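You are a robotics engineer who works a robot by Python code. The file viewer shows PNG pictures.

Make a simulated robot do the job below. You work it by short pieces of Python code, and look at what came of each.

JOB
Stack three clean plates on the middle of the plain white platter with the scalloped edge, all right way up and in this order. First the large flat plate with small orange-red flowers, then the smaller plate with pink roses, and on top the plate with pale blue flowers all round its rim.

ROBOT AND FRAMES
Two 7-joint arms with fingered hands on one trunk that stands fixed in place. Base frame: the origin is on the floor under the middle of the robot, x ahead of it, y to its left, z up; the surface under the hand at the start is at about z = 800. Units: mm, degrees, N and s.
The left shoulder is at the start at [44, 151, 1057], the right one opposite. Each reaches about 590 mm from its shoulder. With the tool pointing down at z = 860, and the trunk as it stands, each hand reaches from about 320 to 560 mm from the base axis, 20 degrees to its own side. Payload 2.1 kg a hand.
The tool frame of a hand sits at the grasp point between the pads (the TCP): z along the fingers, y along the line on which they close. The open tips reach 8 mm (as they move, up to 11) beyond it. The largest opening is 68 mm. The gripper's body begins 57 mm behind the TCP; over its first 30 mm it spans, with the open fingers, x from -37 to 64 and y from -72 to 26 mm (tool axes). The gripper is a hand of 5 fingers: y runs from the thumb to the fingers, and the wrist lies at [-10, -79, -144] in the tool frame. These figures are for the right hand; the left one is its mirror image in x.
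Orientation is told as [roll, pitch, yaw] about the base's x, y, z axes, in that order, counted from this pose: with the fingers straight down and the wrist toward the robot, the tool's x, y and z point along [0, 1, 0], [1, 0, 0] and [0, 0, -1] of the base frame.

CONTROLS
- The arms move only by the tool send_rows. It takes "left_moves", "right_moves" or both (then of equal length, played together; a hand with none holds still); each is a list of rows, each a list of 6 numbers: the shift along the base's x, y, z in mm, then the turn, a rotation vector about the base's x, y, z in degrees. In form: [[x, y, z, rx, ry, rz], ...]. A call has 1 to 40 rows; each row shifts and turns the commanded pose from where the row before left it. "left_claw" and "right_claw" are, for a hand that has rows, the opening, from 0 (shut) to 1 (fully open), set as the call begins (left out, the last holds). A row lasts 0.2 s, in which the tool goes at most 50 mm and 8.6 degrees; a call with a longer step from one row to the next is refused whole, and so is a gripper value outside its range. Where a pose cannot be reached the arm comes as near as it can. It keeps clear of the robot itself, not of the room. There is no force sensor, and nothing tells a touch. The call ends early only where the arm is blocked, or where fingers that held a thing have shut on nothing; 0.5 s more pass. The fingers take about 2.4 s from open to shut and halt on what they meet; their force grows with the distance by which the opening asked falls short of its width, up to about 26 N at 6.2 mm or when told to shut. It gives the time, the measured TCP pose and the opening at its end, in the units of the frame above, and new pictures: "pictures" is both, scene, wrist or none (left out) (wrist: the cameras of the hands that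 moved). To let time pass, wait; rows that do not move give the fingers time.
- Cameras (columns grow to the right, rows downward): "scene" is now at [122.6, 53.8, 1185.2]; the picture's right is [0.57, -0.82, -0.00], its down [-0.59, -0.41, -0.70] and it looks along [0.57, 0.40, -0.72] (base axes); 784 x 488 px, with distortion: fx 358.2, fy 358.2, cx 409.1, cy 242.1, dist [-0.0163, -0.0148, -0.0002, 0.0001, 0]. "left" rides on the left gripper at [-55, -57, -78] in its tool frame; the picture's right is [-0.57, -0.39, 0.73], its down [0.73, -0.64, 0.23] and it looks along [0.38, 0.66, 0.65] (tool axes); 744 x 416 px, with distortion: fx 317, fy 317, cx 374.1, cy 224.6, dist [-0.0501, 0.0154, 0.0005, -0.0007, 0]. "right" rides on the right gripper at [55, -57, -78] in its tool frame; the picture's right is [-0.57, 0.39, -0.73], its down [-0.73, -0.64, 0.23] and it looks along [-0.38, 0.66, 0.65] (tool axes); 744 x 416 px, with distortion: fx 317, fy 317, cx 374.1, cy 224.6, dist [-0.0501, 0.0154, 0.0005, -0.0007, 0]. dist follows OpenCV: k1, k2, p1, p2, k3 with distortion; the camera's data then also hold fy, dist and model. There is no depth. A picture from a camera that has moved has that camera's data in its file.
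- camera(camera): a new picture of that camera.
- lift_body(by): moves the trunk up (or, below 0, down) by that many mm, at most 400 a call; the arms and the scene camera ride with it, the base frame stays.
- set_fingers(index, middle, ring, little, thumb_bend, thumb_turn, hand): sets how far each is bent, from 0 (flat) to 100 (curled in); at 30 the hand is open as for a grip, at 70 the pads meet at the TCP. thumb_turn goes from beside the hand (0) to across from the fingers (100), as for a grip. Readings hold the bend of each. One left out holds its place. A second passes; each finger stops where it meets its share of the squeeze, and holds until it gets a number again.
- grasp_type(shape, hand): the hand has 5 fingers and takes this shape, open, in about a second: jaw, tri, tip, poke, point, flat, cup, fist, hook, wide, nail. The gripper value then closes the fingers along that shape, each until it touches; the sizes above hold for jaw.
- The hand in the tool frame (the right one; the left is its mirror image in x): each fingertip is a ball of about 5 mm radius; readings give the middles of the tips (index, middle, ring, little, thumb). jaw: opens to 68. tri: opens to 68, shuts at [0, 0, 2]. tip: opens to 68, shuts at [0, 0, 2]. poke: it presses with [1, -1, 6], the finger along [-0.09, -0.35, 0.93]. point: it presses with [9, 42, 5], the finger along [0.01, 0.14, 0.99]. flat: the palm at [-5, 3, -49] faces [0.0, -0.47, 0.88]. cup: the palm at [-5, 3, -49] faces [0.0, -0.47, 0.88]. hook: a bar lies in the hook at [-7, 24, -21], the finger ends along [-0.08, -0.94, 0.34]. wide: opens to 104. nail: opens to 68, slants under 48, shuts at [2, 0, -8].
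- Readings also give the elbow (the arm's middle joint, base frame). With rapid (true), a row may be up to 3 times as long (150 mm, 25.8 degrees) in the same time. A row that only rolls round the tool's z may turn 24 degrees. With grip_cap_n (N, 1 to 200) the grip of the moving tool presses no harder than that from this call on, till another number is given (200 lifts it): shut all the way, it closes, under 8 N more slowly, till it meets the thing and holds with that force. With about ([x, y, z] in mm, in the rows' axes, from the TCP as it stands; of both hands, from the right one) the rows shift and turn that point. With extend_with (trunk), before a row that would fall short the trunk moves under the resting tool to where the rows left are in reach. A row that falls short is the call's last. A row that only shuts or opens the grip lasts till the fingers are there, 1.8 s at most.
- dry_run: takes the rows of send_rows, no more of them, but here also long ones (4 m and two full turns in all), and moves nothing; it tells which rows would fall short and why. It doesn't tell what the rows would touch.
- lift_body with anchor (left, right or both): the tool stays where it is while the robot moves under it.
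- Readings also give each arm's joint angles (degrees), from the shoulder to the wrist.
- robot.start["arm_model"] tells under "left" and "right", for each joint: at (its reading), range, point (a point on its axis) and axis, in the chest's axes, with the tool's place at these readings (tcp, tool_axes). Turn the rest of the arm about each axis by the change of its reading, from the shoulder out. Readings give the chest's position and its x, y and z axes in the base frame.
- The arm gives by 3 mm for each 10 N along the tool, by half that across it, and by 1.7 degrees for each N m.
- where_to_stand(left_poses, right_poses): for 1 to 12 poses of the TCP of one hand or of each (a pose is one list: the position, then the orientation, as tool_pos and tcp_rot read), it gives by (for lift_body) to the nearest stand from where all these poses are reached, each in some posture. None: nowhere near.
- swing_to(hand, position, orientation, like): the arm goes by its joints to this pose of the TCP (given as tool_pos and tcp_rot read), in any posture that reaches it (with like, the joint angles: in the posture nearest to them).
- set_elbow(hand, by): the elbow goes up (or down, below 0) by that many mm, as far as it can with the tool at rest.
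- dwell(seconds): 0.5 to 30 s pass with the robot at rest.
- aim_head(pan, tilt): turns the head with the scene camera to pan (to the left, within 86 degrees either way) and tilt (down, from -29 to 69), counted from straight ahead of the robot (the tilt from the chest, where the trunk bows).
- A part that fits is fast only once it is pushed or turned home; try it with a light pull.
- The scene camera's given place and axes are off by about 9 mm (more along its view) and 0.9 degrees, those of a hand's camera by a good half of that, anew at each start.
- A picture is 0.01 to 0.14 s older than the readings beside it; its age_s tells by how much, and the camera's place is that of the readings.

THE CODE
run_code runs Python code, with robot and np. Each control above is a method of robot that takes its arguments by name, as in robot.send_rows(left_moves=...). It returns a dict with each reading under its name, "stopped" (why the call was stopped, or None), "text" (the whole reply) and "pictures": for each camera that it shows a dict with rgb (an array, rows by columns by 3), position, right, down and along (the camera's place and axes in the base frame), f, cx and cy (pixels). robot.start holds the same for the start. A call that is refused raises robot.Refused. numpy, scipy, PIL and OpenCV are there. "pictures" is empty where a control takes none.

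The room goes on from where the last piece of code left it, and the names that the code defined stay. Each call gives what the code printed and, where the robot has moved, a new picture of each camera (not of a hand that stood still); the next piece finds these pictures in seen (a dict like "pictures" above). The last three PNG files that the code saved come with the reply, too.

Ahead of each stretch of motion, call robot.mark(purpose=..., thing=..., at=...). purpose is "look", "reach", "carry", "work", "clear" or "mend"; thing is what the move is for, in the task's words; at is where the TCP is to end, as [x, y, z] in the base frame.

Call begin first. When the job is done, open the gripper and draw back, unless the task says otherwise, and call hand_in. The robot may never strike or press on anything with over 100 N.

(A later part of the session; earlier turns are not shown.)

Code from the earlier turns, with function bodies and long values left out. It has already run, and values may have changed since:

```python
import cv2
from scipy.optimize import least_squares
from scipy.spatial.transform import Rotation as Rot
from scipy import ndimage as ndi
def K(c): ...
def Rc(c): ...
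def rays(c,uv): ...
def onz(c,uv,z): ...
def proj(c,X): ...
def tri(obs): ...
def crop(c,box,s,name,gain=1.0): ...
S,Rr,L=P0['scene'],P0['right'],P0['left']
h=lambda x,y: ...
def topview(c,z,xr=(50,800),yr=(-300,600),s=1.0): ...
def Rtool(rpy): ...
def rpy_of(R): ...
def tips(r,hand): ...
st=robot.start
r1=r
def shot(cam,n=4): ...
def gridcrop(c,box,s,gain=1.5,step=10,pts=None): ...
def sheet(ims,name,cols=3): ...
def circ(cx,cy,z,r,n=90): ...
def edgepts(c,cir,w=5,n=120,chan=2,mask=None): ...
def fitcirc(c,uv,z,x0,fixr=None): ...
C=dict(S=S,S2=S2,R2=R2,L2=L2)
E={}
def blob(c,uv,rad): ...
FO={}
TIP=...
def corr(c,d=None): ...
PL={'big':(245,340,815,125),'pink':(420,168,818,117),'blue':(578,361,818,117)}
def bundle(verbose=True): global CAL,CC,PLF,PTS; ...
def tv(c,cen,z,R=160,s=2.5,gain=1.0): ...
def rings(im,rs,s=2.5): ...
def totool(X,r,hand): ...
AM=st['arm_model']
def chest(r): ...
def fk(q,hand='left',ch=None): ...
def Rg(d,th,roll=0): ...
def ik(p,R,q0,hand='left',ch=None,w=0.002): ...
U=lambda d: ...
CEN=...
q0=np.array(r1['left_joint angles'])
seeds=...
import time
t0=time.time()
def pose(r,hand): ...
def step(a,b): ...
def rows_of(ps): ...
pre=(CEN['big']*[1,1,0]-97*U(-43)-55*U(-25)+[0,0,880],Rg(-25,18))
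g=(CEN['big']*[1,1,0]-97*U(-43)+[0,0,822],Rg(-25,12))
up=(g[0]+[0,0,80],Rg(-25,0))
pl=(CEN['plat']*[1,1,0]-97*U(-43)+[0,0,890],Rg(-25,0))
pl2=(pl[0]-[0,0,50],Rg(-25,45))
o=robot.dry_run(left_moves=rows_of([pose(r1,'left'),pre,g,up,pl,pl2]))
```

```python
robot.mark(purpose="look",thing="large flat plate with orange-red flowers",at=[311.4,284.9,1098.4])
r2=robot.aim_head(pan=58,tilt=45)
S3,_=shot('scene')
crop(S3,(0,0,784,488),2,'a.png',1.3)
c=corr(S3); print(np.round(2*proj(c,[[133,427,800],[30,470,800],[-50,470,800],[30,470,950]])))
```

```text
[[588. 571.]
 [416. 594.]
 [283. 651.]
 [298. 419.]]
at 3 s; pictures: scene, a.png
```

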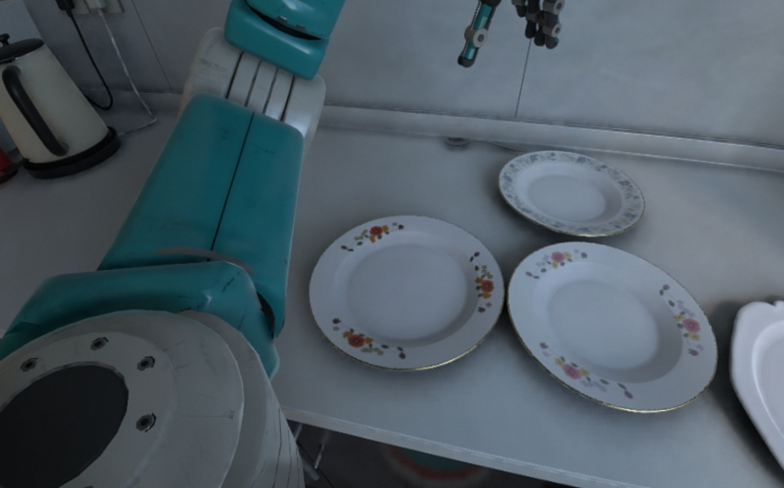

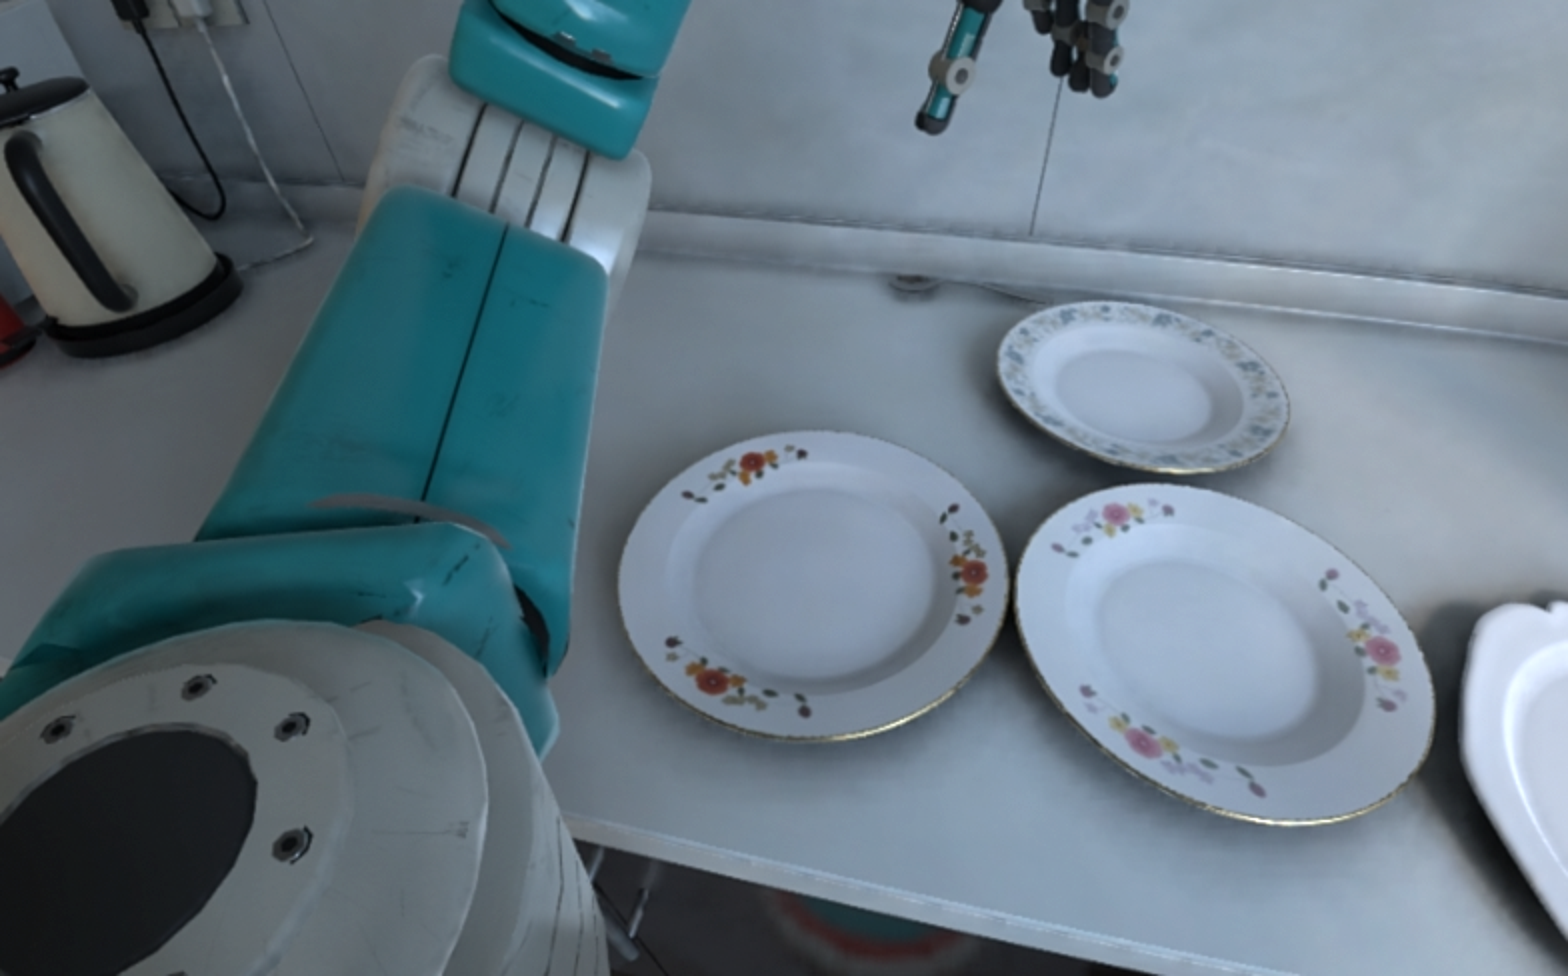

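```python
print(np.round(onz(CC['S'],[(90,170),(88,215),(72,240),(69,300),(68,350),(80,410),(95,450),(85,485)],800)))
print(np.round(onz(corr(S3),[h(150,350),h(240,290),h(200,540),h(100,555),h(0,670)],800)))
C['S3']=S3
c=corr(S3)
for p in PL:
    uv=edgepts(c,PLF[p],w=3); x,res=fitcirc(c,uv,PLF[p][2],PLF[p][[0,1,3]]); E['S3',p]=uv[np.abs(res)<2]; print(p,np.round(x,1))
for f in FO:
    if f[0] in 'po':
        u=proj(c,PTS[f])[0]; u2=blob(S3,u,6)
        if np.linalg.norm(u2-u)<2: FO[f]['S3']=u2
FO['tile']['S3']=h(1031,235)
TIP.append(('S3',tips(r2,'left'),[h(1104,86),h(1080,81),h(1061,65),h(1043,22),h(934,118)]))
bundle()
```

```text
[[257. 889. 800.]
 [194. 747. 800.]
 [153. 706. 800.]
 [100. 584. 800.]
 [ 68. 506. 800.]
 [ 44. 419. 800.]
 [ 35. 366. 800.]
 [ 14. 344. 800.]]
[[-138.  919.  800.]
 [ -55.  997.  800.]
 [ -95.  606.  800.]
 [-161.  631.  800.]
 [-217.  554.  800.]]
big [255.9 340.  121.6]
pink [423.9 168.6 113.3]
blue [578.3 354.9 112.6]
scene [ 1.01 -6.75 15.97  0.07  0.06  0.53]
left [-0.68 -0.95  7.19  0.33  0.24 -0.16]
right [ 3.01  0.89  1.22  0.1  -0.03  0.08]
[0.52 0.49 0.53 0.07 0.09 0.09 0.6  0.59 0.92 0.13 0.12 0.11 0.7  0.65
 1.23 0.16 0.16 0.14]
big [254.  337.6 825.7 120.7] [0.7 1.  1.4 0.4]
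pink [420.7 167.5 829.7 112.3] [1.1 0.5 1.3 0.4]
blue [573.5 351.9 829.7 111.3] [1.9 1.2 1.5 0.5]
roseA [488.9 102.8 825.7] 94.0 [[-0.3, -0.0], [-0.1, -0.0], [0.1, 0.7], [-0.4, -0.1]]
pA1 [516.3 150.4 826.3] 97.2 [[-0.5, -0.1], [0.0, -0.1], [0.2, 0.4], [-0.1, -0.1], [-0.2, -0.1]]
pA2 [458.5  82.3 825.5] 93.2 [[-0.2, -0.0], [-0.1, -0.0], [0.1, 0.5], [-0.2, 0.0]]
roseB [443.1 258.6 825. ] 93.9 [[-0.2, -0.2], [0.2, 0.0], [0.1, 0.0]]
pB1 [388.8 259.4 825.2] 97.3 [[-0.2, -0.1], [0.1, -0.0], [0.0, -0.0], [-0.0, -0.0]]
pB2 [476.7 242.9 824.3] 94.0 [[0.1, 0.3], [0.5, -0.0], [-0.2, -0.5], [0.1, -0.2]]
roseC [330.6 141.7 826.2] 93.7 [[-0.2, 0.5], [-0.3, -0.0], [-0.1, -0.4]]
pC1 [358.4  94.2 825.8] 96.2 [[-0.1, -0.0], [-0.1, -0.1], [0.3, 0.3], [-0.3, -0.2]]
pC2 [329.1 178.4 824.2] 92.2 [[-0.9, 0.4], [0.6, -0.8], [0.2, 0.5], [0.4, -0.3]]
roseO [333.1 274.2 823.3] 101.3 [[0.0, -0.2], [-0.2, 0.8], [-0.1, -0.6]]
oA1 [357.6 323.1 823.2] 104.6 [[-0.2, -0.1], [0.1, -0.1], [0.0, -0.1], [-0.1, 0.2]]
oA2 [305.1 250.9 822.3] 100.6 [[0.2, 0.1], [0.0, -0.1], [0.0, 0.1], [-0.0, -0.1]]
oB2 [299.4 424.9 824.3] 98.4 [[-0.2, -0.1], [0.1, 0.1], [0.2, -0.0]]
corner [350.1  -1.1 800.8]  [[-0.4, 0.0], [0.1, -0.2], [0.1, 0.1]]
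far [1221.5    1.3  836.2]  [[0.1, -0.2], [-0.2, 0.0]]
tile [645.2 550.9 847.2]  [[0.2, 0.2], [-0.1, -0.3], [-0.2, 0.1]]
S [[0.2, 0.8], [-0.1, 0.3], [0.3, -0.3], [0.5, 2.5], [-0.8, 0.2]]
S [[0.0, 1.4], [0.9, 0.6], [2.9, -0.6]]
S2 [[0.8, -0.2], [-0.1, 0.6], [-0.0, 0.2], [-0.2, -0.8], [0.5, -0.2]]
L2 [[-0.1, -0.1], [-1.5, -0.5], [-1.7, 0.2], [0.3, 0.6]]
R2 [[-0.1, 0.5], [-1.2, -0.4], [-1.2, 0.7], [0.1, -1.0]]
S3 [[-0.5, -0.2], [0.2, -1.2], [-0.0, -0.6], [0.9, 1.8], [-0.6, -0.9]]
at 3 s; pictures: none, as the robot has not moved
```

```python
def ik_e(p,R,q0,ez,hand='left',ch=None):
    rg=np.array(AM[hand]['range']); mid=rg.mean(1); hw=(rg[:,1]-rg[:,0])/2
    def f(q):
        pp,RR,J=fk(q,hand,ch)
        return np.r_[pp-p,3*Rot.from_matrix(RR@R.T).as_rotvec(degrees=True),(J[3][2]-ez)*0.02]
    s=least_squares(f,np.clip(q0,rg[:,0]+.1,rg[:,1]-.1),bounds=(rg[:,0],rg[:,1]),max_nfev=60)
    return s.x,np.linalg.norm(s.fun[:6]),np.min(hw-np.abs(s.x-mid))
pre=(CEN['big']*[1,1,0]-97*U(-43)-45*U(-25)+[0,0,900],Rg(-25,14))
for ez in (1000,1040,1080):
    q,e,mg=ik_e(*pre,np.array([-15,75,5,96,-50,60,-85.]),ez); print(ez,np.round(q),round(e,2),round(mg),np.round(fk(q)[2][3]))
    print([np.round(fk(q0+(q-q0)*t)[0]).tolist() for t in np.linspace(0,1,9)])
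    print([np.round(fk(q0+(q-q0)*t)[2][5]).tolist() for t in np.linspace(0,1,9)])
# right hand
pR,RR_=pose(r1,'right')
def camtool(c,r,hand):
    p,R=pose(r,hand); return (R.T@(c['position']-p),Rc(c)@R)
CT={'right':camtool(CC['R2'],r1,'right'),'left':camtool(CC['L2'],r1,'left')}
def vcam(hand,p,R):
    o=dict(C['R2' if hand=='right' else 'L2']); o['position']=p+R@CT[hand][0]; o['right'],o['down'],o['along']=CT[hand][1]@R.T; return o
POI=np.array([[475,-10,830],[552,-62,815],[670,-110,830],[600,-190,825],[400,30,900],[552,-62,920],[421,167,825],[183,404,822],[490,350,822]])
for p,rpy in (((400,-290,900),(0,-25,55)),((410,-290,900),(0,-30,50)),((430,-300,920),(20,-25,45)),((430,-290,920),(30,-20,30)),((430,-290,920),(30,-30,35))):
    c=vcam('right',np.array(p,float),Rtool(rpy)); print(p,rpy,np.round(c['position']),np.round(c['along'],2),np.round(proj(c,POI)).tolist())
    print(robot.dry_run(right_moves=rows_of([pose(r2,'right'),(np.array(p,float),Rtool(rpy))]))['text'][:200])
```

```text
1000 [-64.  39.  81.  97. -69.  81. -70.] 0.0 2 [-100.  308. 1000.]
[[306.0, 284.0, 1101.0], [381.0, 305.0, 1100.0], [423.0, 354.0, 1100.0], [423.0, 412.0, 1097.0], [391.0, 453.0, 1090.0], [348.0, 459.0, 1073.0], [306.0, 440.0, 1031.0], [248.0, 422.0, 961.0], [142.0, 423.0, 900.0]]
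[[226.0, 293.0, 1245.0], [254.0, 307.0, 1204.0], [270.0, 326.0, 1155.0], [270.0, 351.0, 1099.0], [250.0, 379.0, 1045.0], [209.0, 407.0, 1000.0], [152.0, 433.0, 975.0], [87.0, 453.0, 978.0], [29.0, 465.0, 1012.0]]
1040 [-66.  39.  80.  97. -67.  79. -71.] 0.0 0 [-101.  309. 1006.]
[[306.0, 284.0, 1101.0], [381.0, 305.0, 1098.0], [423.0, 353.0, 1095.0], [424.0, 412.0, 1089.0], [392.0, 453.0, 1081.0], [348.0, 461.0, 1064.0], [306.0, 443.0, 1025.0], [247.0, 424.0, 958.0], [142.0, 423.0, 900.0]]
[[226.0, 293.0, 1245.0], [255.0, 307.0, 1203.0], [271.0, 326.0, 1153.0], [271.0, 351.0, 1096.0], [250.0, 379.0, 1041.0], [209.0, 407.0, 996.0], [150.0, 433.0, 972.0], [86.0, 453.0, 976.0], [29.0, 465.0, 1012.0]]
1080 [-66.  39.  80.  97. -67.  79. -71.] 0.01 0 [-101.  309. 1006.]
[[306.0, 284.0, 1101.0], [381.0, 305.0, 1098.0], [423.0, 353.0, 1095.0], [424.0, 412.0, 1089.0], [392.0, 453.0, 1081.0], [348.0, 461.0, 1064.0], [306.0, 443.0, 1025.0], [247.0, 424.0, 958.0], [142.0, 423.0, 900.0]]
[[226.0, 293.0, 1245.0], [255.0, 307.0, 1203.0], [271.0, 326.0, 1153.0], [271.0, 351.0, 1096.0], [250.0, 379.0, 1041.0], [209.0, 407.0, 996.0], [150.0, 433.0, 972.0], [86.0, 453.0, 976.0], [29.0, 465.0, 1012.0]]
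(400, -290, 900) (0, -25, 55) [ 309. -327.  947.] [ 0.81  0.5  -0.31] [[272.0, 83.0], [317.0, 161.0], [386.0, 221.0], [375.0, 262.0], [261.0, -50.0], [392.0, 108.0], [219.0, -27.0], [-86.0, -478.0], [250.0, -30.0]]
right hand would fall short: row 1 (row 1: joint 7 at its end (1 is at the shoulder); short by 144.0 mm and 22.0 degrees; another posture of the arm reaches the last pose; with extend_with the robot l
(410, -290, 900) (0, -30, 50) [ 314. -322.  940.] [ 0.87  0.45 -0.23] [[226.0, 71.0], [280.0, 154.0], [356.0, 213.0], [348.0, 256.0], [205.0, -79.0], [357.0, 96.0], [158.0, -52.0], [-659.0, -1115.0], [193.0, -51.0]]
right hand would fall short: row 1 (row 1: joint 7 at its end (1 is at the shoulder); short by 133.0 mm and 20.0 degrees; another posture of the arm reaches the last pose; with extend_with the robot l
(430, -300, 920) (20, -25, 45) [ 351. -346.  980.] [ 0.74  0.55 -0.39] [[223.0, 120.0], [291.0, 179.0], [382.0, 216.0], [372.0, 261.0], [166.0, 0.0], [342.0, 104.0], [156.0, 36.0], [-144.0, -197.0], [195.0, 24.0]]
right hand would fall short: row 1 (row 1: joint 7 at its end (1 is at the shoulder); short by 153.0 mm and 23.0 degrees; no clear posture reaches the last pose from here; it does with the tool turned
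(430, -290, 920) (30, -20, 30) [ 354. -326.  989.] [ 0.76  0.44 -0.48] [[180.0, 125.0], [269.0, 170.0], [371.0, 185.0], [372.0, 236.0], [72.0, 3.0], [303.0, 79.0], [76.0, 43.0], [-715.0, -348.0], [114.0, 15.0]]
right hand would fall short: row 1 (row 1: joint 7 at its end (1 is at the shoulder); short by 123.0 mm and 16.0 degrees; another posture of the arm reaches the last pose; with extend_with the robot l
(430, -290, 920) (30, -30, 35) [ 349. -339.  974.] [ 0.78  0.54 -0.32] [[188.0, 162.0], [269.0, 210.0], [367.0, 231.0], [367.0, 277.0], [108.0, 50.0], [308.0, 126.0], [101.0, 88.0], [-323.0, -130.0], [139.0, 70.0]]
right hand would fall short: row 1 (row 1: joint 7 at its end (1 is at the shoulder); short by 139.0 mm and 22.0 degrees; the last pose is in reach with the trunk moved by -100.0 mm; with extend_with
at 3 s; pictures: scene
```

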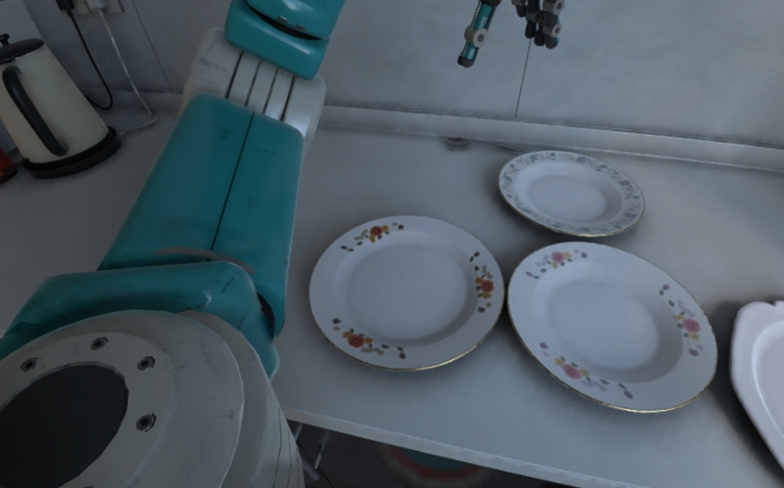

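```python
pre=(CEN['big']*[1,1,0]-97*U(-68)-45*U(-50)+[0,0,885],Rg(-50,14))
for ez in (970,1000):
    q,e,mg=ik_e(*pre,np.array([-31,66,37,61,-71,87,-106.]),ez); print(ez,np.round(q),round(e,2),round(mg),np.round(fk(q)[2][3]))
    print([np.round(fk(q0+(q-q0)*t)[0]).tolist() for t in np.linspace(0,1,9)])
    print([np.round(fk(q0+(q-q0)*t)[2][5]).tolist() for t in np.linspace(0,1,9)])
mask=np.ones((416,744),np.uint8)
cv2.fillPoly(mask,[np.array([(372,200),(510,170),(600,200),(744,280),(744,416),(270,416),(275,385),(400,325),(450,272),(405,255)])],0)
mask[[0,-1],:]=0;mask[:,[0,-1]]=0
sdm=ndi.distance_transform_edt(mask)-ndi.distance_transform_edt(1-mask)
def vis_margin(c,X):
    q=(X-c['position'])@Rc(c).T
    uv=np.c_[317*q[:,0]/np.maximum(q[:,2],30)+374,317*q[:,1]/np.maximum(q[:,2],30)+225]
    cl=np.clip(uv,0,[743,415]); return ndi.map_coordinates(sdm,[cl[:,1],cl[:,0]],order=1)-np.linalg.norm(uv-cl,axis=1)
POI=np.vstack([circ(552,-62,840,125,12),[[420,10,850],[470,0,890],[552,-62,900]]])
qr0=np.array(r2['right_joint angles']); rg=np.array(AM['right']['range'])
HP=np.array([[4,45,5],[-30,45,-10],[0,-45,5],[-38,25,-60],[64,-72,-80],[-10,-79,-144]])
def fr(q,cz):
    p,R,J=fk(q,'right'); c=vcam('right',p,R); hp=p+HP@R.T
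    return np.r_[(q-qr0)*0.03,np.minimum(vis_margin(c,POI)-15,0)*0.3,(c['position']-[370,-320,cz])*[.03,.03,.08],np.minimum(hp[:,2]-880,0),np.maximum(hp[:,1]+240,0),min(J[3][2]-930,0),min(J[5][2]-920,0)]
rng=np.random.default_rng(0);sol=[]
for k in range(14):
    s=least_squares(fr,np.clip(qr0+rng.normal(0,40,7)+[-40,30,0,0,0,0,0],rg[:,0]+13,rg[:,1]-13),bounds=(rg[:,0]+12,rg[:,1]-12),args=(950,),max_nfev=60); sol.append((s.cost,s.x))
sol.sort(key=lambda a:a[0])
for cst,q in sol[:10]:
    p,R,J=fk(q,'right');c=vcam('right',p,R);print(round(cst,1),np.round(q),np.round(p),np.round(rpy_of(R)),np.round(c['position']),np.round(J[3]),round(vis_margin(c,POI).min()))
```

```text
970 [  -7.   63.   62.   47. -104.  115. -104.] 0.01 0 [ 38. 357. 978.]
[[306.0, 284.0, 1101.0], [380.0, 349.0, 1139.0], [398.0, 443.0, 1184.0], [369.0, 511.0, 1220.0], [341.0, 527.0, 1233.0], [343.0, 509.0, 1199.0], [348.0, 490.0, 1103.0], [302.0, 481.0, 975.0], [189.0, 462.0, 885.0]]
[[226.0, 293.0, 1245.0], [242.0, 331.0, 1226.0], [251.0, 369.0, 1199.0], [252.0, 408.0, 1166.0], [244.0, 446.0, 1128.0], [224.0, 480.0, 1089.0], [193.0, 509.0, 1052.0], [152.0, 532.0, 1021.0], [104.0, 548.0, 997.0]]
1000 [ -29.   69.   57.   47.  -79.  104. -104.] 0.0 11 [  21.  363. 1000.]
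[[306.0, 284.0, 1101.0], [380.0, 344.0, 1116.0], [409.0, 433.0, 1135.0], [396.0, 507.0, 1154.0], [373.0, 535.0, 1164.0], [364.0, 522.0, 1140.0], [354.0, 497.0, 1065.0], [300.0, 478.0, 960.0], [189.0, 462.0, 885.0]]
[[226.0, 293.0, 1245.0], [249.0, 331.0, 1216.0], [263.0, 370.0, 1179.0], [265.0, 409.0, 1137.0], [254.0, 445.0, 1095.0], [230.0, 478.0, 1056.0], [194.0, 507.0, 1025.0], [151.0, 531.0, 1005.0], [104.0, 548.0, 997.0]]
8.2 [ 59.  69. -56.  66. -38.  75. -79.] [ 390. -252.  924.] [-133.   78.  112.] [ 409. -354.  958.] [ 130. -347. 1009.] 15
8.8 [ 79.  63. -74.  56. -43.  79. -55.] [ 420. -260.  922.] [-81.  64. 151.] [ 431. -363.  954.] [ 161. -333. 1026.] 15
10.2 [ 118.   80. -131.   84.  -21.   58.  -82.] [ 368. -253.  925.] [-109.   79.  129.] [ 378. -354.  965.] [ 102. -362. 1061.] 15
10.3 [ 53.  45.  -9.  58. -88.  98. -68.] [ 419. -245.  925.] [-90.  84. 156.] [ 441. -340.  974.] [ 175. -302.  966.] 35
10.5 [ 34.  50.   3.  75. -80.  91. -51.] [ 396. -258.  924.] [-106.   75.  129.] [ 401. -361.  959.] [ 131. -317.  944.] 59
15.4 [  42.   40.    9.   55.  -83.   78. -143.] [ 432. -273.  927.] [ 90.  27. -10.] [ 393. -345.  998.] [ 160. -294.  938.] 15
18.7 [  67.   64.  -58.   66.  -59.   58. -158.] [ 425. -251.  911.] [55. 17. -9.] [ 393. -280. 1011.] [ 151. -337. 1012.] 15
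22.1 [ 108.   78. -116.   85.  -41.   39. -154.] [ 391. -256.  914.] [ 57.  21. -17.] [ 362. -285. 1015.] [ 112. -359. 1059.] 15
23.8 [ 120.   80. -129.   82.  -37.   48. -159.] [ 369. -279.  916.] [ 55.  24. -15.] [ 347. -308. 1018.] [ 102. -362. 1064.] 15
249627.5 [  89.   58. -119.  119.  -52.   99.  -50.] [ 110. -150.  863.] [ -82.   23. -122.] [ 217. -137.  847.] [ 176. -323. 1026.] -960
at 3 s; pictures: none, as the robot has not moved
```

```python
D=-45
pre=(np.array([254,337.7,0])-97*U(D-18)-48*U(D)+[0,0,880],Rg(D,14))
q,e,mg=ik_e(*pre,np.array([-31,66,37,61,-71,87,-106.]),1010); print(np.round(q),e,mg)
robot.mark(purpose="reach",thing="large flat plate with orange-red flowers",at=(np.array([254,337.7,822])-97*U(D-18)).round().tolist())
try:
    r3=robot.swing_to(hand='left',position=pre[0].round(1).tolist(),orientation=rpy_of(pre[1]).round(2).tolist(),like=q.round(1).tolist())
    print(r3['text'])
except robot.Refused as ex: print('refused',ex)
```

```text
[-53.  65.  65.  58. -64.  93. -99.] 4.469112707536297e-11 13.130835956806237
time: 7.7
left_tool_pos: [175.2, 457.8, 879.9]
left_tcp_rot: [0.2, 76.1, 135.3]
left_gripper_width: 67.8
left_shape: jaw
left_bend: [30.0, 30.0, 30.0, 30.0, 30.0, 97.0]
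left_fingertips: [[-4.2, 38.4, 2.2], [7.4, 39.1, 2.6], [18.4, 39.4, -0.1], [27.9, 37.0, -12.8], [0.4, -39.1, 0.6]]
left_joint angles: [-53.6, 63.2, 67.0, 59.8, -64.9, 93.3, -98.8]
left_elbow: [-18.6, 355.6, 1009.3]
right_tool_pos: [394.5, 45.8, 1089.1]
right_tcp_rot: [0.0, 0.1, 0.1]
right_gripper_width: 67.9
right_shape: jaw
right_bend: [30.0, 30.0, 30.0, 30.0, 30.0, 97.0]
right_fingertips: [[4.0, 38.3, 2.3], [-6.6, 38.9, 3.2], [-17.6, 38.7, 0.5], [-27.8, 37.5, -12.2], [-0.2, -38.9, 1.0]]
right_joint angles: [118.8, 3.2, -73.4, 72.2, -108.8, 99.9, -114.8]
right_elbow: [245.2, -137.9, 1150.3]
trunk travel left (down, up): [-298.0, 606.0]
chest position: [26.7, 2.1, 1059.8]
chest axes: [[0.9937, -0.0003, -0.1116], [0.0, 1.0, -0.0027], [0.1116, 0.0027, 0.9937]]
head pan, tilt: [57.9, 45.0]
at 8 s; pictures: scene, left
```

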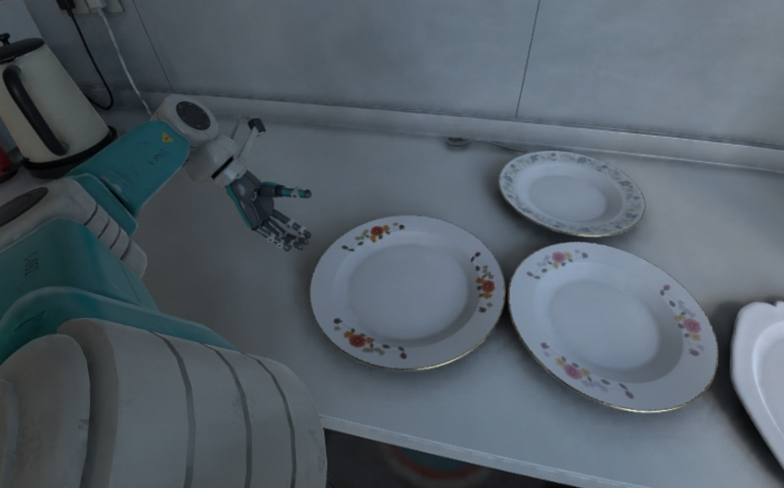

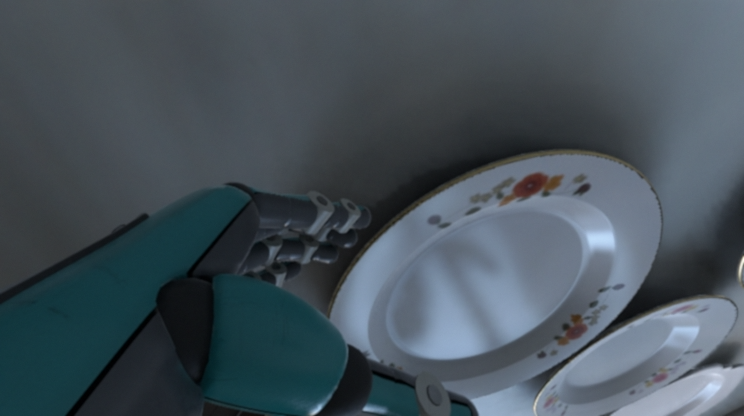

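```python
L3,_=shot('left');S4,_=shot('scene')
C['L3']=L3;C['S4']=S4
for k in ('L3','S4'):
    c=corr(C[k])
    for p in (('big','pink') if k=='L3' else PL):
        uv=edgepts(c,PLF[p],w=5 if k=='L3' else 3); x,res=fitcirc(c,uv,PLF[p][2],PLF[p][[0,1,3]]); E[k,p]=uv[np.abs(res)<2]; print(k,p,np.round(x,1),len(uv),np.std(res[np.abs(res)<2]))
c=corr(L3)
sheet([gridcrop(L3,(320,140,744,416),4,1.6,20,np.vstack([E['L3','big'],E['L3','pink']]+[proj(c,PTS[f]) for f in ('oA1','oA2','oB2','roseO')]))],'a.png',1)
sheet([gridcrop(S4,(190,110,400,270),7,1.8,10,proj(corr(S4),tips(r3,'left')))],'b.png',1)
```

```text
L3 big [254.1 340.1 121. ] 80 0.4128764954463898
L3 pink [417.8 175.6 112.2] 76 0.589062198954325
S4 big [255.1 339.2 121. ] 120 0.6822615502757626
S4 pink [422.5 168.6 112.6] 120 0.6373522825054164
S4 blue [576.  353.9 112.1] 118 0.4233847256403488
at 8 s; pictures: a.png, b.png
```

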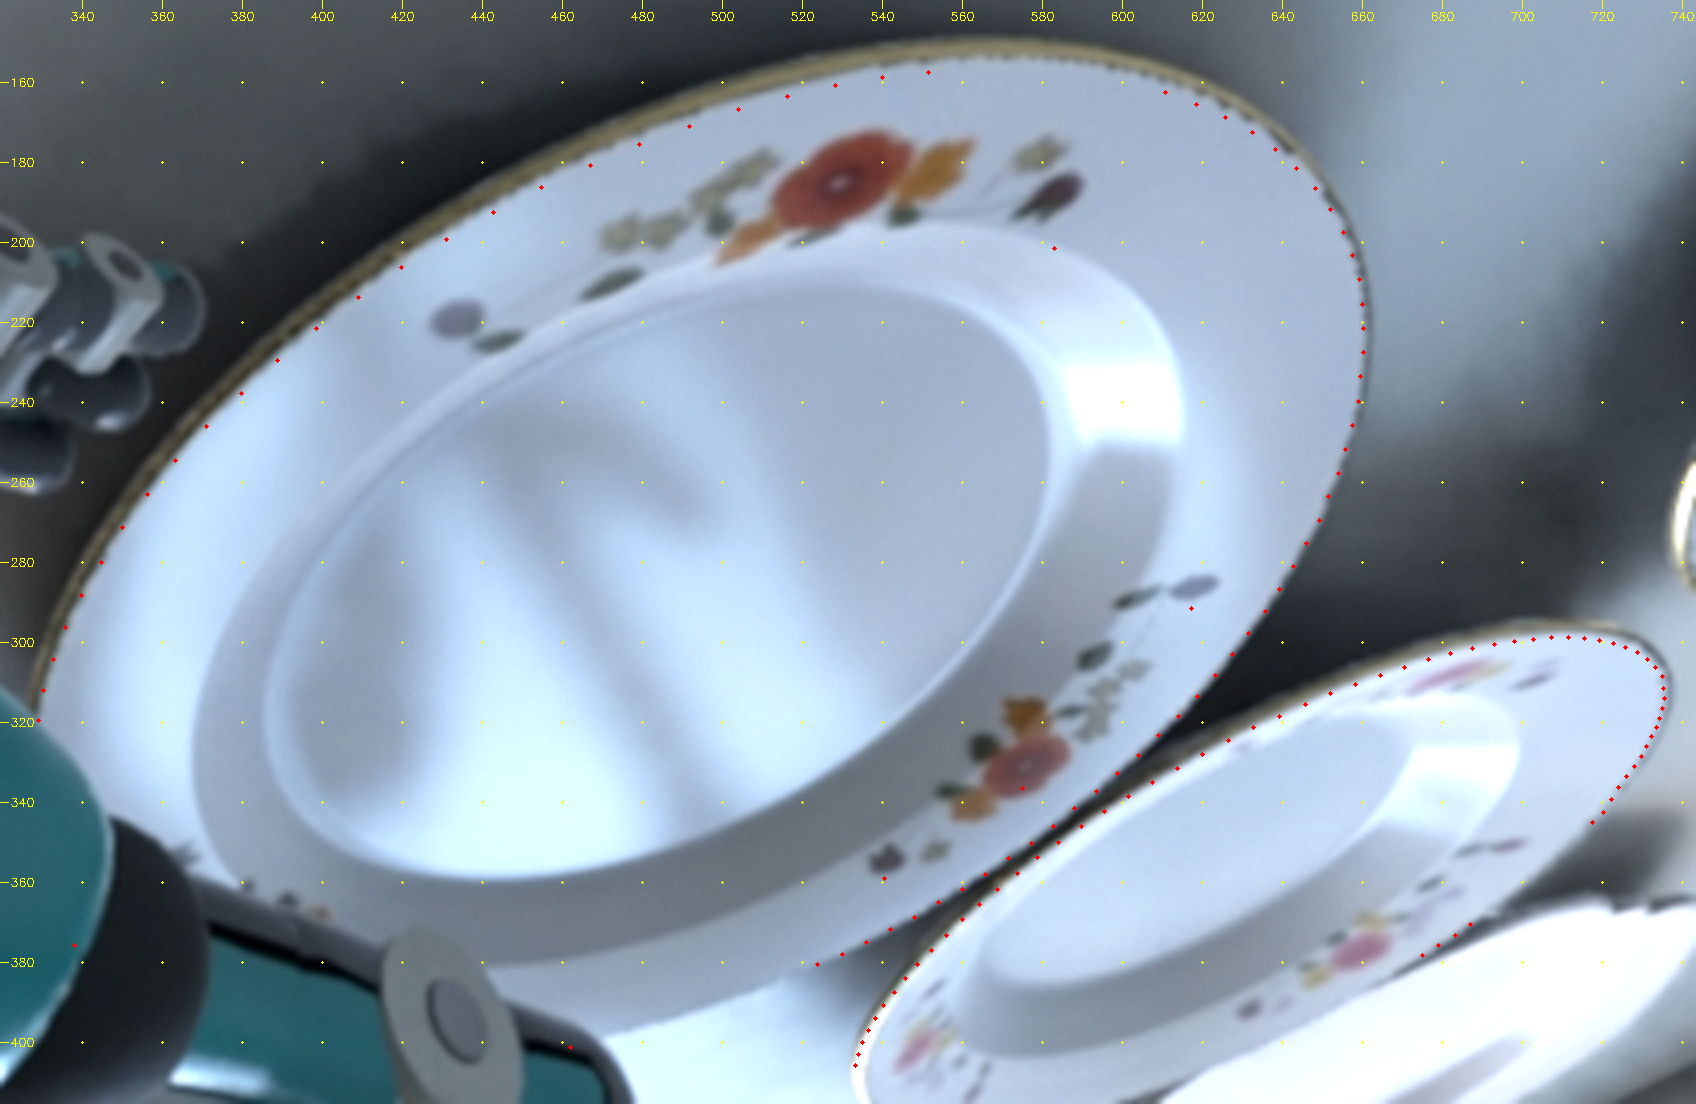

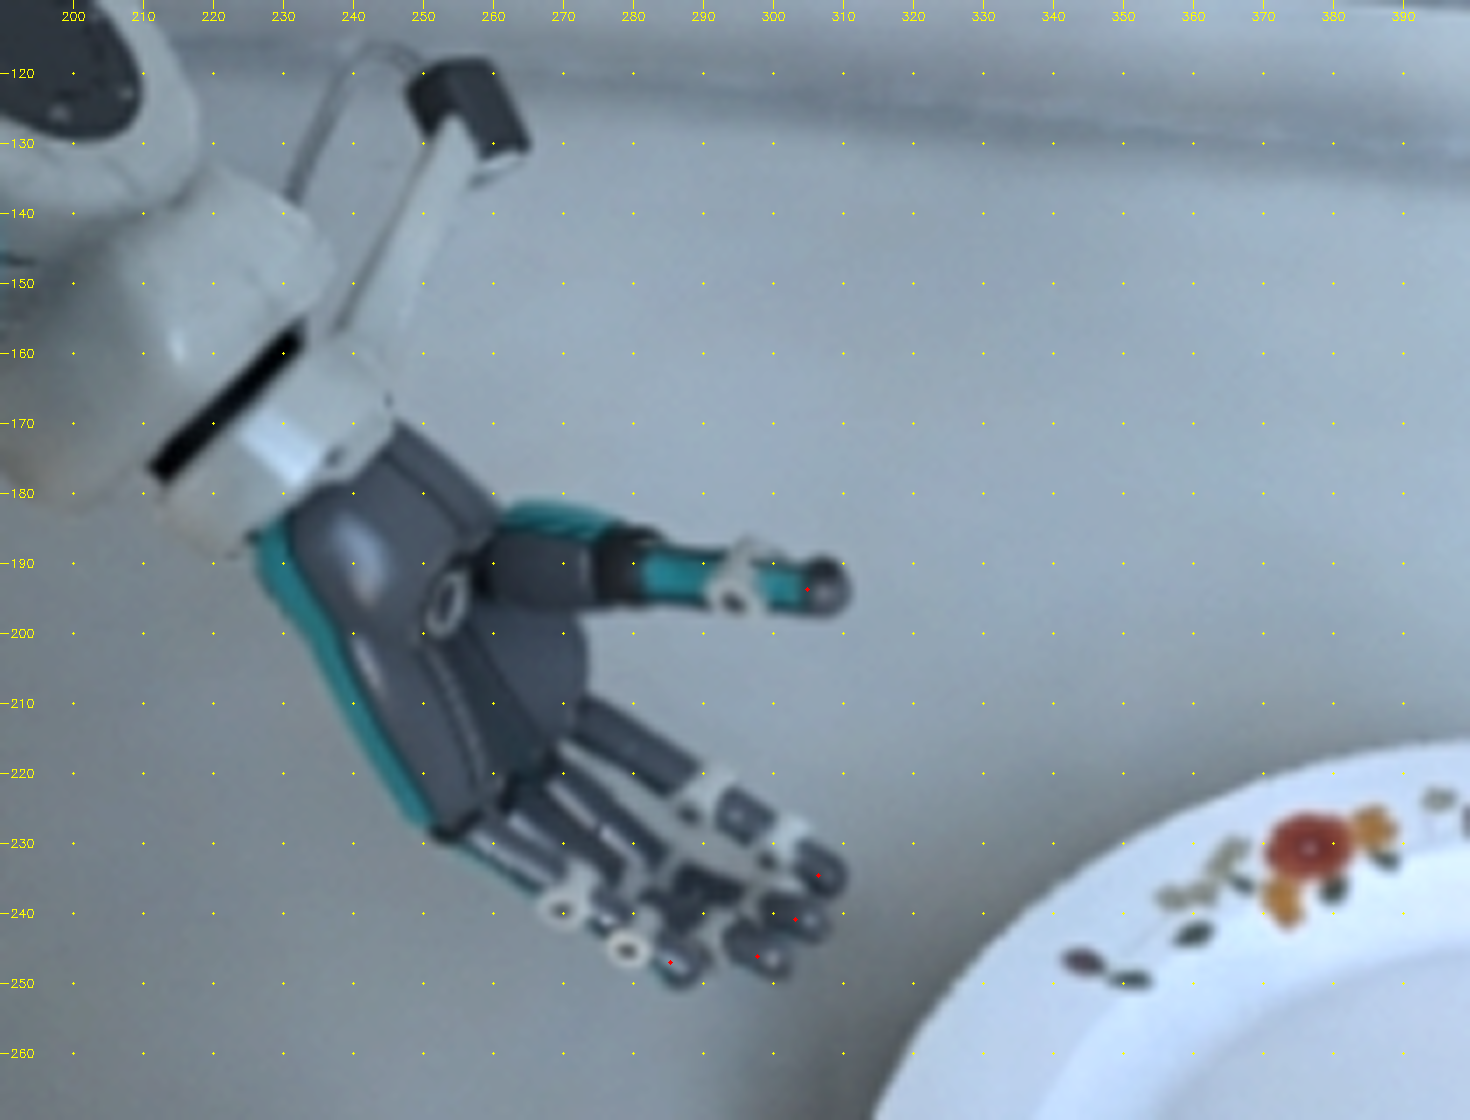

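```python
def edgepts(c,cir,w=5,n=120,chan=2,mask=None,thr=0.15,P=None,Pout=None):
    if P is None: P=circ(*cir,n=n); Pout=circ(cir[0],cir[1],cir[2],cir[3]+1,n=n)
    uv=proj(c,P); q=(P-c['position'])@Rc(c).T
    ok=(q[:,2]>0)&(np.hypot(q[:,0],q[:,1])/np.abs(q[:,2])<1.7)
    tg=np.roll(uv,-1,0)-np.roll(uv,1,0); nr=np.c_[tg[:,1],-tg[:,0]]; nr/=np.linalg.norm(nr,axis=1)[:,None]
    nr*=np.sign((nr*(proj(c,Pout)-uv)).sum(1))[:,None]
    g=ndi.gaussian_filter(c['rgb'][:,:,chan].astype(float),0.6); H,W=g.shape; res=[]; s=np.arange(-w,w+.01,0.1)
    for p,nn,o in zip(uv,nr,ok):
        if not(o and w+2<p[0]<W-w-3 and w+2<p[1]<H-w-3): continue
        if mask is not None and not mask(p): continue
        t=np.array([-nn[1],nn[0]])
        pr=np.mean([ndi.map_coordinates(g,[p[1]+s*nn[1]+k*t[1],p[0]+s*nn[0]+k*t[0]],order=1) for k in (-1.5,-.75,0,.75,1.5)],axis=0)
        d=ndi.gaussian_filter1d(pr,4,order=1); i=np.argmin(d)
        if 8<i<len(s)-9 and d[i]<-thr: res.append(p+s[i]*nn)
    return np.array(res)
g4=lambda x,y:np.array([320+x/4-.5,140+y/4-.5]); g7=lambda x,y:np.array([190+x/7-.5,110+y/7-.5])
FO['oA1']['L3']=g4(1194,587);FO['oA2']['L3']=g4(890,859);FO['roseO']['L3']=g4(1025,767);FO['oB2']['L3']=g4(1061,192)
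FO['roseO2']=dict(S=h(469.5,517),S3=h(752,462.5),S4=g7(1309,848),L3=g4(842,183))
FO['oB1']=dict(S=blob(S,h(403,573),5),S3=blob(S3,h(688,495),5),S4=g7(1083,962),L3=g4(457,318))
FO['roseA']['L3']=g4(1360,952);FO['pA1']['L3']=g4(1508,846);FO['pA2']['L3']=g4(1251,1008);FO['pB2']['L3']=g4(1537,680)
c=corr(S4)
for f in FO:
    if f[0] in 'po' and f in PTS:
        u=proj(c,PTS[f])[0]; u2=blob(S4,u,6)
        if np.linalg.norm(u2-u)<2: FO[f]['S4']=u2
TIP.append(('S4',tips(r3,'left'),[g7(822,876),g7(805,920),g7(767,957),g7(680,965),g7(823,589)]))
for p in ('big','pink'): E.pop(('L3',p))
bundle(False)
for p in ('big','pink'):
    c=CC['L3'];uv=edgepts(c,PLF[p],w=4,thr=0.4); x,res=fitcirc(c,uv,PLF[p][2],PLF[p][[0,1,3]]); E['L3',p]=uv[np.abs(res)<2]; print(p,x,len(uv))
bundle()
for k in CC: 
    a=corr(C[k]); print(k,np.round(CC[k]['position']-a['position'],1),np.round(Rot.from_matrix(Rc(CC[k]).T@Rc(a)).as_rotvec(degrees=True),2))
# profile circles from L3
def coax(c,uv,cen,x0):
    f=lambda x:np.hypot(*(onz(c,uv,x[0])[:,:2]-cen[:2]).T)-x[1]
    s=least_squares(f,x0);return np.round(s.x,1),np.round(s.fun,1)
c=CC['L3']
print('shoulder',coax(c,[g4(*p) for p in [(192,760),(215,640),(300,520),(530,967),(760,920),(1000,760),(1130,590),(1183,420),(1120,280),(960,222)]],PLF['big'],[818,92]))
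print('floor',coax(c,[g4(*p) for p in [(266,720),(300,590),(500,880),(700,840),(900,720),(1020,560),(1048,430),(960,305),(800,290),(330,830)]],PLF['big'],[808,72]))
print('pshoulder',coax(c,[g4(*p) for p in [(1030,1057),(1150,1025),(1300,940),(1450,842),(1520,745),(1460,694),(950,1010)]],PLF['pink'],[818,82]))
print('pfloor',coax(c,[g4(*p) for p in [(1040,985),(1150,960),(1300,870),(1400,760),(1370,712),(983,950)]],PLF['pink'],[808,62]))
for p in [(400,232),(600,125),(250,345),(120,500),(800,60)]:
    f=lambda z:np.hypot(*(onz(c,[g4(*p)],z[0])[:,:2]-PLF['big'][:2]).T)-PLF['big'][3]-0.3
    print(least_squares(f,[820]).x)
```

```text
big [254.01842922 336.22293178 123.57602436] 81
pink [421.23173063 168.81231453 113.48354834] 79
scene [ 0.9  -6.55 16.04  0.07  0.03  0.63]
left [-0.32 -0.54  8.17  0.27  0.08 -0.13]
right [ 3.31  1.15  2.62  0.26 -0.09  0.26]
[0.43 0.41 0.42 0.06 0.07 0.06 0.43 0.52 0.51 0.08 0.07 0.08 0.69 0.63
 1.06 0.15 0.16 0.11]
big [254.2 339.  824.9 121.2] [0.4 0.4 0.5 0.2]
pink [423.  168.7 826.5 113.3] [0.5 0.3 0.5 0.2]
blue [577.4 354.8 826.6 112.4] [1.  0.6 0.8 0.3]
roseA [492.  103.5 822.3] 94.9 [[-0.3, -0.1], [-0.0, -0.1], [0.1, 0.4], [-0.6, -0.1], [-0.4, 0.2]]
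pA1 [519.5 151.3 822.9] 98.1 [[-0.4, -0.0], [0.1, -0.0], [0.3, 0.4], [-0.0, -0.2], [-0.2, 0.0], [0.1, -0.0], [-0.3, -0.2]]
pA2 [461.7  82.6 821.5] 94.4 [[-0.1, -0.0], [0.2, -0.1], [0.5, 0.2], [-0.5, -0.0], [-0.9, 0.5], [-0.5, -0.3]]
roseB [445.2 260.4 822.4] 94.3 [[-0.2, -0.2], [0.2, 0.1], [0.0, -0.0]]
pB1 [390.5 261.1 822.7] 97.9 [[-0.2, -0.1], [0.2, -0.0], [0.1, 0.0], [-0.0, 0.0], [-0.0, -0.1]]
pB2 [479.2 244.6 821.8] 94.4 [[0.1, 0.2], [0.4, -0.1], [-0.3, -0.5], [0.0, -0.4], [-0.1, -0.1], [0.1, 0.2]]
roseC [332.  142.7 823.4] 94.6 [[-0.2, 0.4], [-0.2, -0.1], [-0.1, -0.2]]
pC1 [360.   94.7 822.7] 97.2 [[0.0, -0.0], [0.1, -0.1], [0.2, 0.3], [-0.2, -0.1], [-0.2, -0.1]]
pC2 [330.4 179.7 821.2] 93.2 [[-0.9, 0.5], [0.7, -0.7], [0.2, 0.8], [0.3, -0.2], [0.4, -0.3]]
roseO [334.4 276.2 820.4] 101.9 [[0.1, -0.0], [-0.1, 1.0], [-0.2, -0.3], [0.2, 0.0]]
oA1 [358.9 325.1 820.7] 105.6 [[-0.1, 0.0], [0.1, 0.1], [0.2, 0.1], [-0.2, 0.4], [0.6, -0.0], [-0.1, 0.3]]
oA2 [306.4 252.7 819.7] 100.8 [[0.3, 0.1], [0.2, -0.1], [-0.2, 0.3], [0.0, -0.1], [-0.5, 0.2], [0.0, -0.2]]
oB2 [301.6 430.1 820.1] 102.7 [[-0.2, -0.2], [0.1, -0.1], [-0.0, -0.1], [-0.1, 0.0], [0.1, -0.1]]
corner [351.8  -1.3 797. ]  [[-0.5, 0.0], [0.2, -0.2], [0.1, 0.1]]
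far [1.2412e+03 1.0000e-01 8.2980e+02]  [[0.1, -0.3], [-0.3, 0.0]]
tile [650.6 556.  844. ]  [[0.2, 0.2], [-0.2, -0.3], [-0.2, 0.1]]
roseO2 [266.4 441.  819.9] 314.1 [[-0.2, 0.2], [0.1, -0.2], [0.2, 0.1], [0.0, -0.0]]
oB1 [211.8 436.  821. ] 105.9 [[0.1, 0.1], [0.1, -0.2], [-0.1, -0.0], [-0.0, 0.0]]
S [[0.3, 1.0], [-0.1, 0.5], [0.4, -0.0], [0.5, 2.8], [-0.7, 0.5]]
S [[0.1, 1.0], [1.0, 0.1], [3.0, -1.0]]
S2 [[0.3, -0.5], [-0.5, 0.3], [-0.5, -0.1], [-0.6, -1.1], [0.1, -0.4]]
L2 [[0.3, -1.0], [-1.2, -1.2], [-1.4, -0.5], [0.3, 0.0]]
R2 [[-0.4, 0.6], [-1.2, -0.2], [-1.0, 1.1], [0.7, -0.6]]
S3 [[-0.4, -0.0], [0.3, -1.1], [0.1, -0.5], [1.0, 2.0], [-0.4, -0.7]]
S4 [[-0.1, -0.5], [-0.9, -0.5], [-0.9, -0.5], [-0.9, -0.7], [-1.9, -0.4]]
S [-0.2  0.   0.1] [-0.02 -0.03 -0.01]
S2 [ 0.  -0.4  0.7] [-0.04 -0.1   0.02]
R2 [ 0.  -0.1  0. ] [ 0.02 -0.01  0.  ]
L2 [ 0.2 -0.   0.2] [-0.02 -0.04  0.  ]
S3 [ 0.   0.2 -0.3] [-0.03  0.06 -0.  ]
L3 [ 0.1 -0.2  0.1] [-0.01 -0.03 -0.  ]
S4 [-0.1  0.1 -0.4] [-0.02  0.06 -0.01]
shoulder (array([819.2,  94.4]), array([-0.9,  0.9,  0.4, -2.4,  5. , -0.1, -3.5, -1.1,  0.7,  1.1]))
floor (array([807.1,  77.3]), array([ 0.6,  0.5, -0.1,  0.8,  0.5, -1.5, -0.3,  1. , -0.8, -0.7]))
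pshoulder (array([817.2,  82.9]), array([ 3.6,  2.7, -8.7,  2.7,  3.8, -0.6, -3.4]))
pfloor (array([806.6,  63.2]), array([ 0.5,  2. , -2.7,  0.7,  0.5, -1.1]))
[819.67267028]
[819.64072069]
[819.07943481]
[820.43883704]
[819.26033073]
at 8 s; pictures: none, as the robot has not moved
```

```python
for it in range(2):
    for p in ('big','pink'):
        c=CC['L3'];uv=edgepts(c,PLF[p],w=4,thr=0.4); x,res=fitcirc(c,uv,PLF[p][2],PLF[p][[0,1,3]]); E['L3',p]=uv[np.abs(res)<2]; print(p,x,len(uv),np.std(res))
    bundle(False); print(PLF,PTS['corner'])
for (k,p),uv in E.items():
    x,res=fitcirc(CC[k],uv,PLF[p][2],PLF[p][[0,1,3]]); print(k,p,np.round(x,1),round(np.std(res),2))
c=CC['L3'];b=PLF['big']
sheet([gridcrop(L3,(320,140,744,416),4,1.6,200,np.vstack([proj(c,circ(*b)),proj(c,circ(b[0],b[1],b[2]-4,b[3])),proj(c,circ(b[0],b[1],818.5,94.5)),proj(c,circ(b[0],b[1],807,77)),proj(c,circ(*PLF['pink']))]))],'a.png',1)
# counter front edge height: line seen in several views
def lineplane(c,a,b_):
    d=rays(c,[a,b_]);n=np.cross(*d);return n/np.linalg.norm(n),c['position']
for z in (797,800):
    print(z,[np.round(onz(CC[k],pts,z)[:,:2].sum(1),1) for k,pts in (('S',[h(1158,798),h(280,970)]),('S2',[h(822,714),h(546,975)]),('R2',[h(298,779),h(97,831)]))])
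```

```text
big [254.00176006 338.78470133 121.59794006] 82 1.0464613404154584
pink [422.80330419 168.03332001 113.69852395] 79 1.265582587808578
{'big': array([254.28066628, 338.97464955, 824.8023627 , 121.23290798]), 'pink': array([423.07061405, 168.69256996, 826.41197546, 113.32971662]), 'blue': array([577.59169251, 354.88260625, 826.47835827, 112.45571502])} [351.84579204  -1.35321166 796.81702528]
big [254.12613449 338.83716372 121.53359468] 82 1.0215000626042563
pink [422.79769639 168.17418056 113.658876  ] 79 1.1420601288180472
{'big': array([254.29304528, 338.97704381, 824.78220827, 121.23644318]), 'pink': array([423.10384669, 168.69181693, 826.38193596, 113.34487537]), 'blue': array([577.67841501, 354.92033131, 826.42391073, 112.48064676])} [351.87625927  -1.37288316 796.7615808 ]
S big [254.3 339.3 121. ] 0.76
S pink [423.1 169.  113.2] 0.81
S blue [577.6 355.  112.4] 0.43
S2 big [253.  338.7 122.2] 0.62
S2 pink [423.3 169.2 113.1] 0.75
S2 blue [577.8 354.8 112.3] 0.53
R2 pink [422.1 169.4 114.4] 0.48
R2 blue [576.5 359.1 116.6] 0.61
L2 big [253.9 339.2 121.9] 0.27
L2 pink [423.1 168.6 113.5] 0.57
L2 blue [577.6 355.1 112.4] 0.44
S3 big [254.3 339.4 121. ] 0.7
S3 pink [423.3 168.9 113.2] 0.72
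S3 blue [577.6 355.  112.4] 0.34
S4 big [254.2 339.4 121. ] 0.74
S4 pink [423.3 169.  113.1] 0.7
S4 blue [577.6 355.  112.5] 0.35
L3 big [254.1 338.8 121.5] 0.35
L3 pink [422.7 168.5 113.4] 0.49
797 [array([350.3, 350.5]), array([350.4, 350.4]), array([350.8, 350.8])]
800 [array([349.1, 349.3]), array([348.9, 348.9]), array([351.5, 351.6])]
at 8 s; pictures: a.png
```

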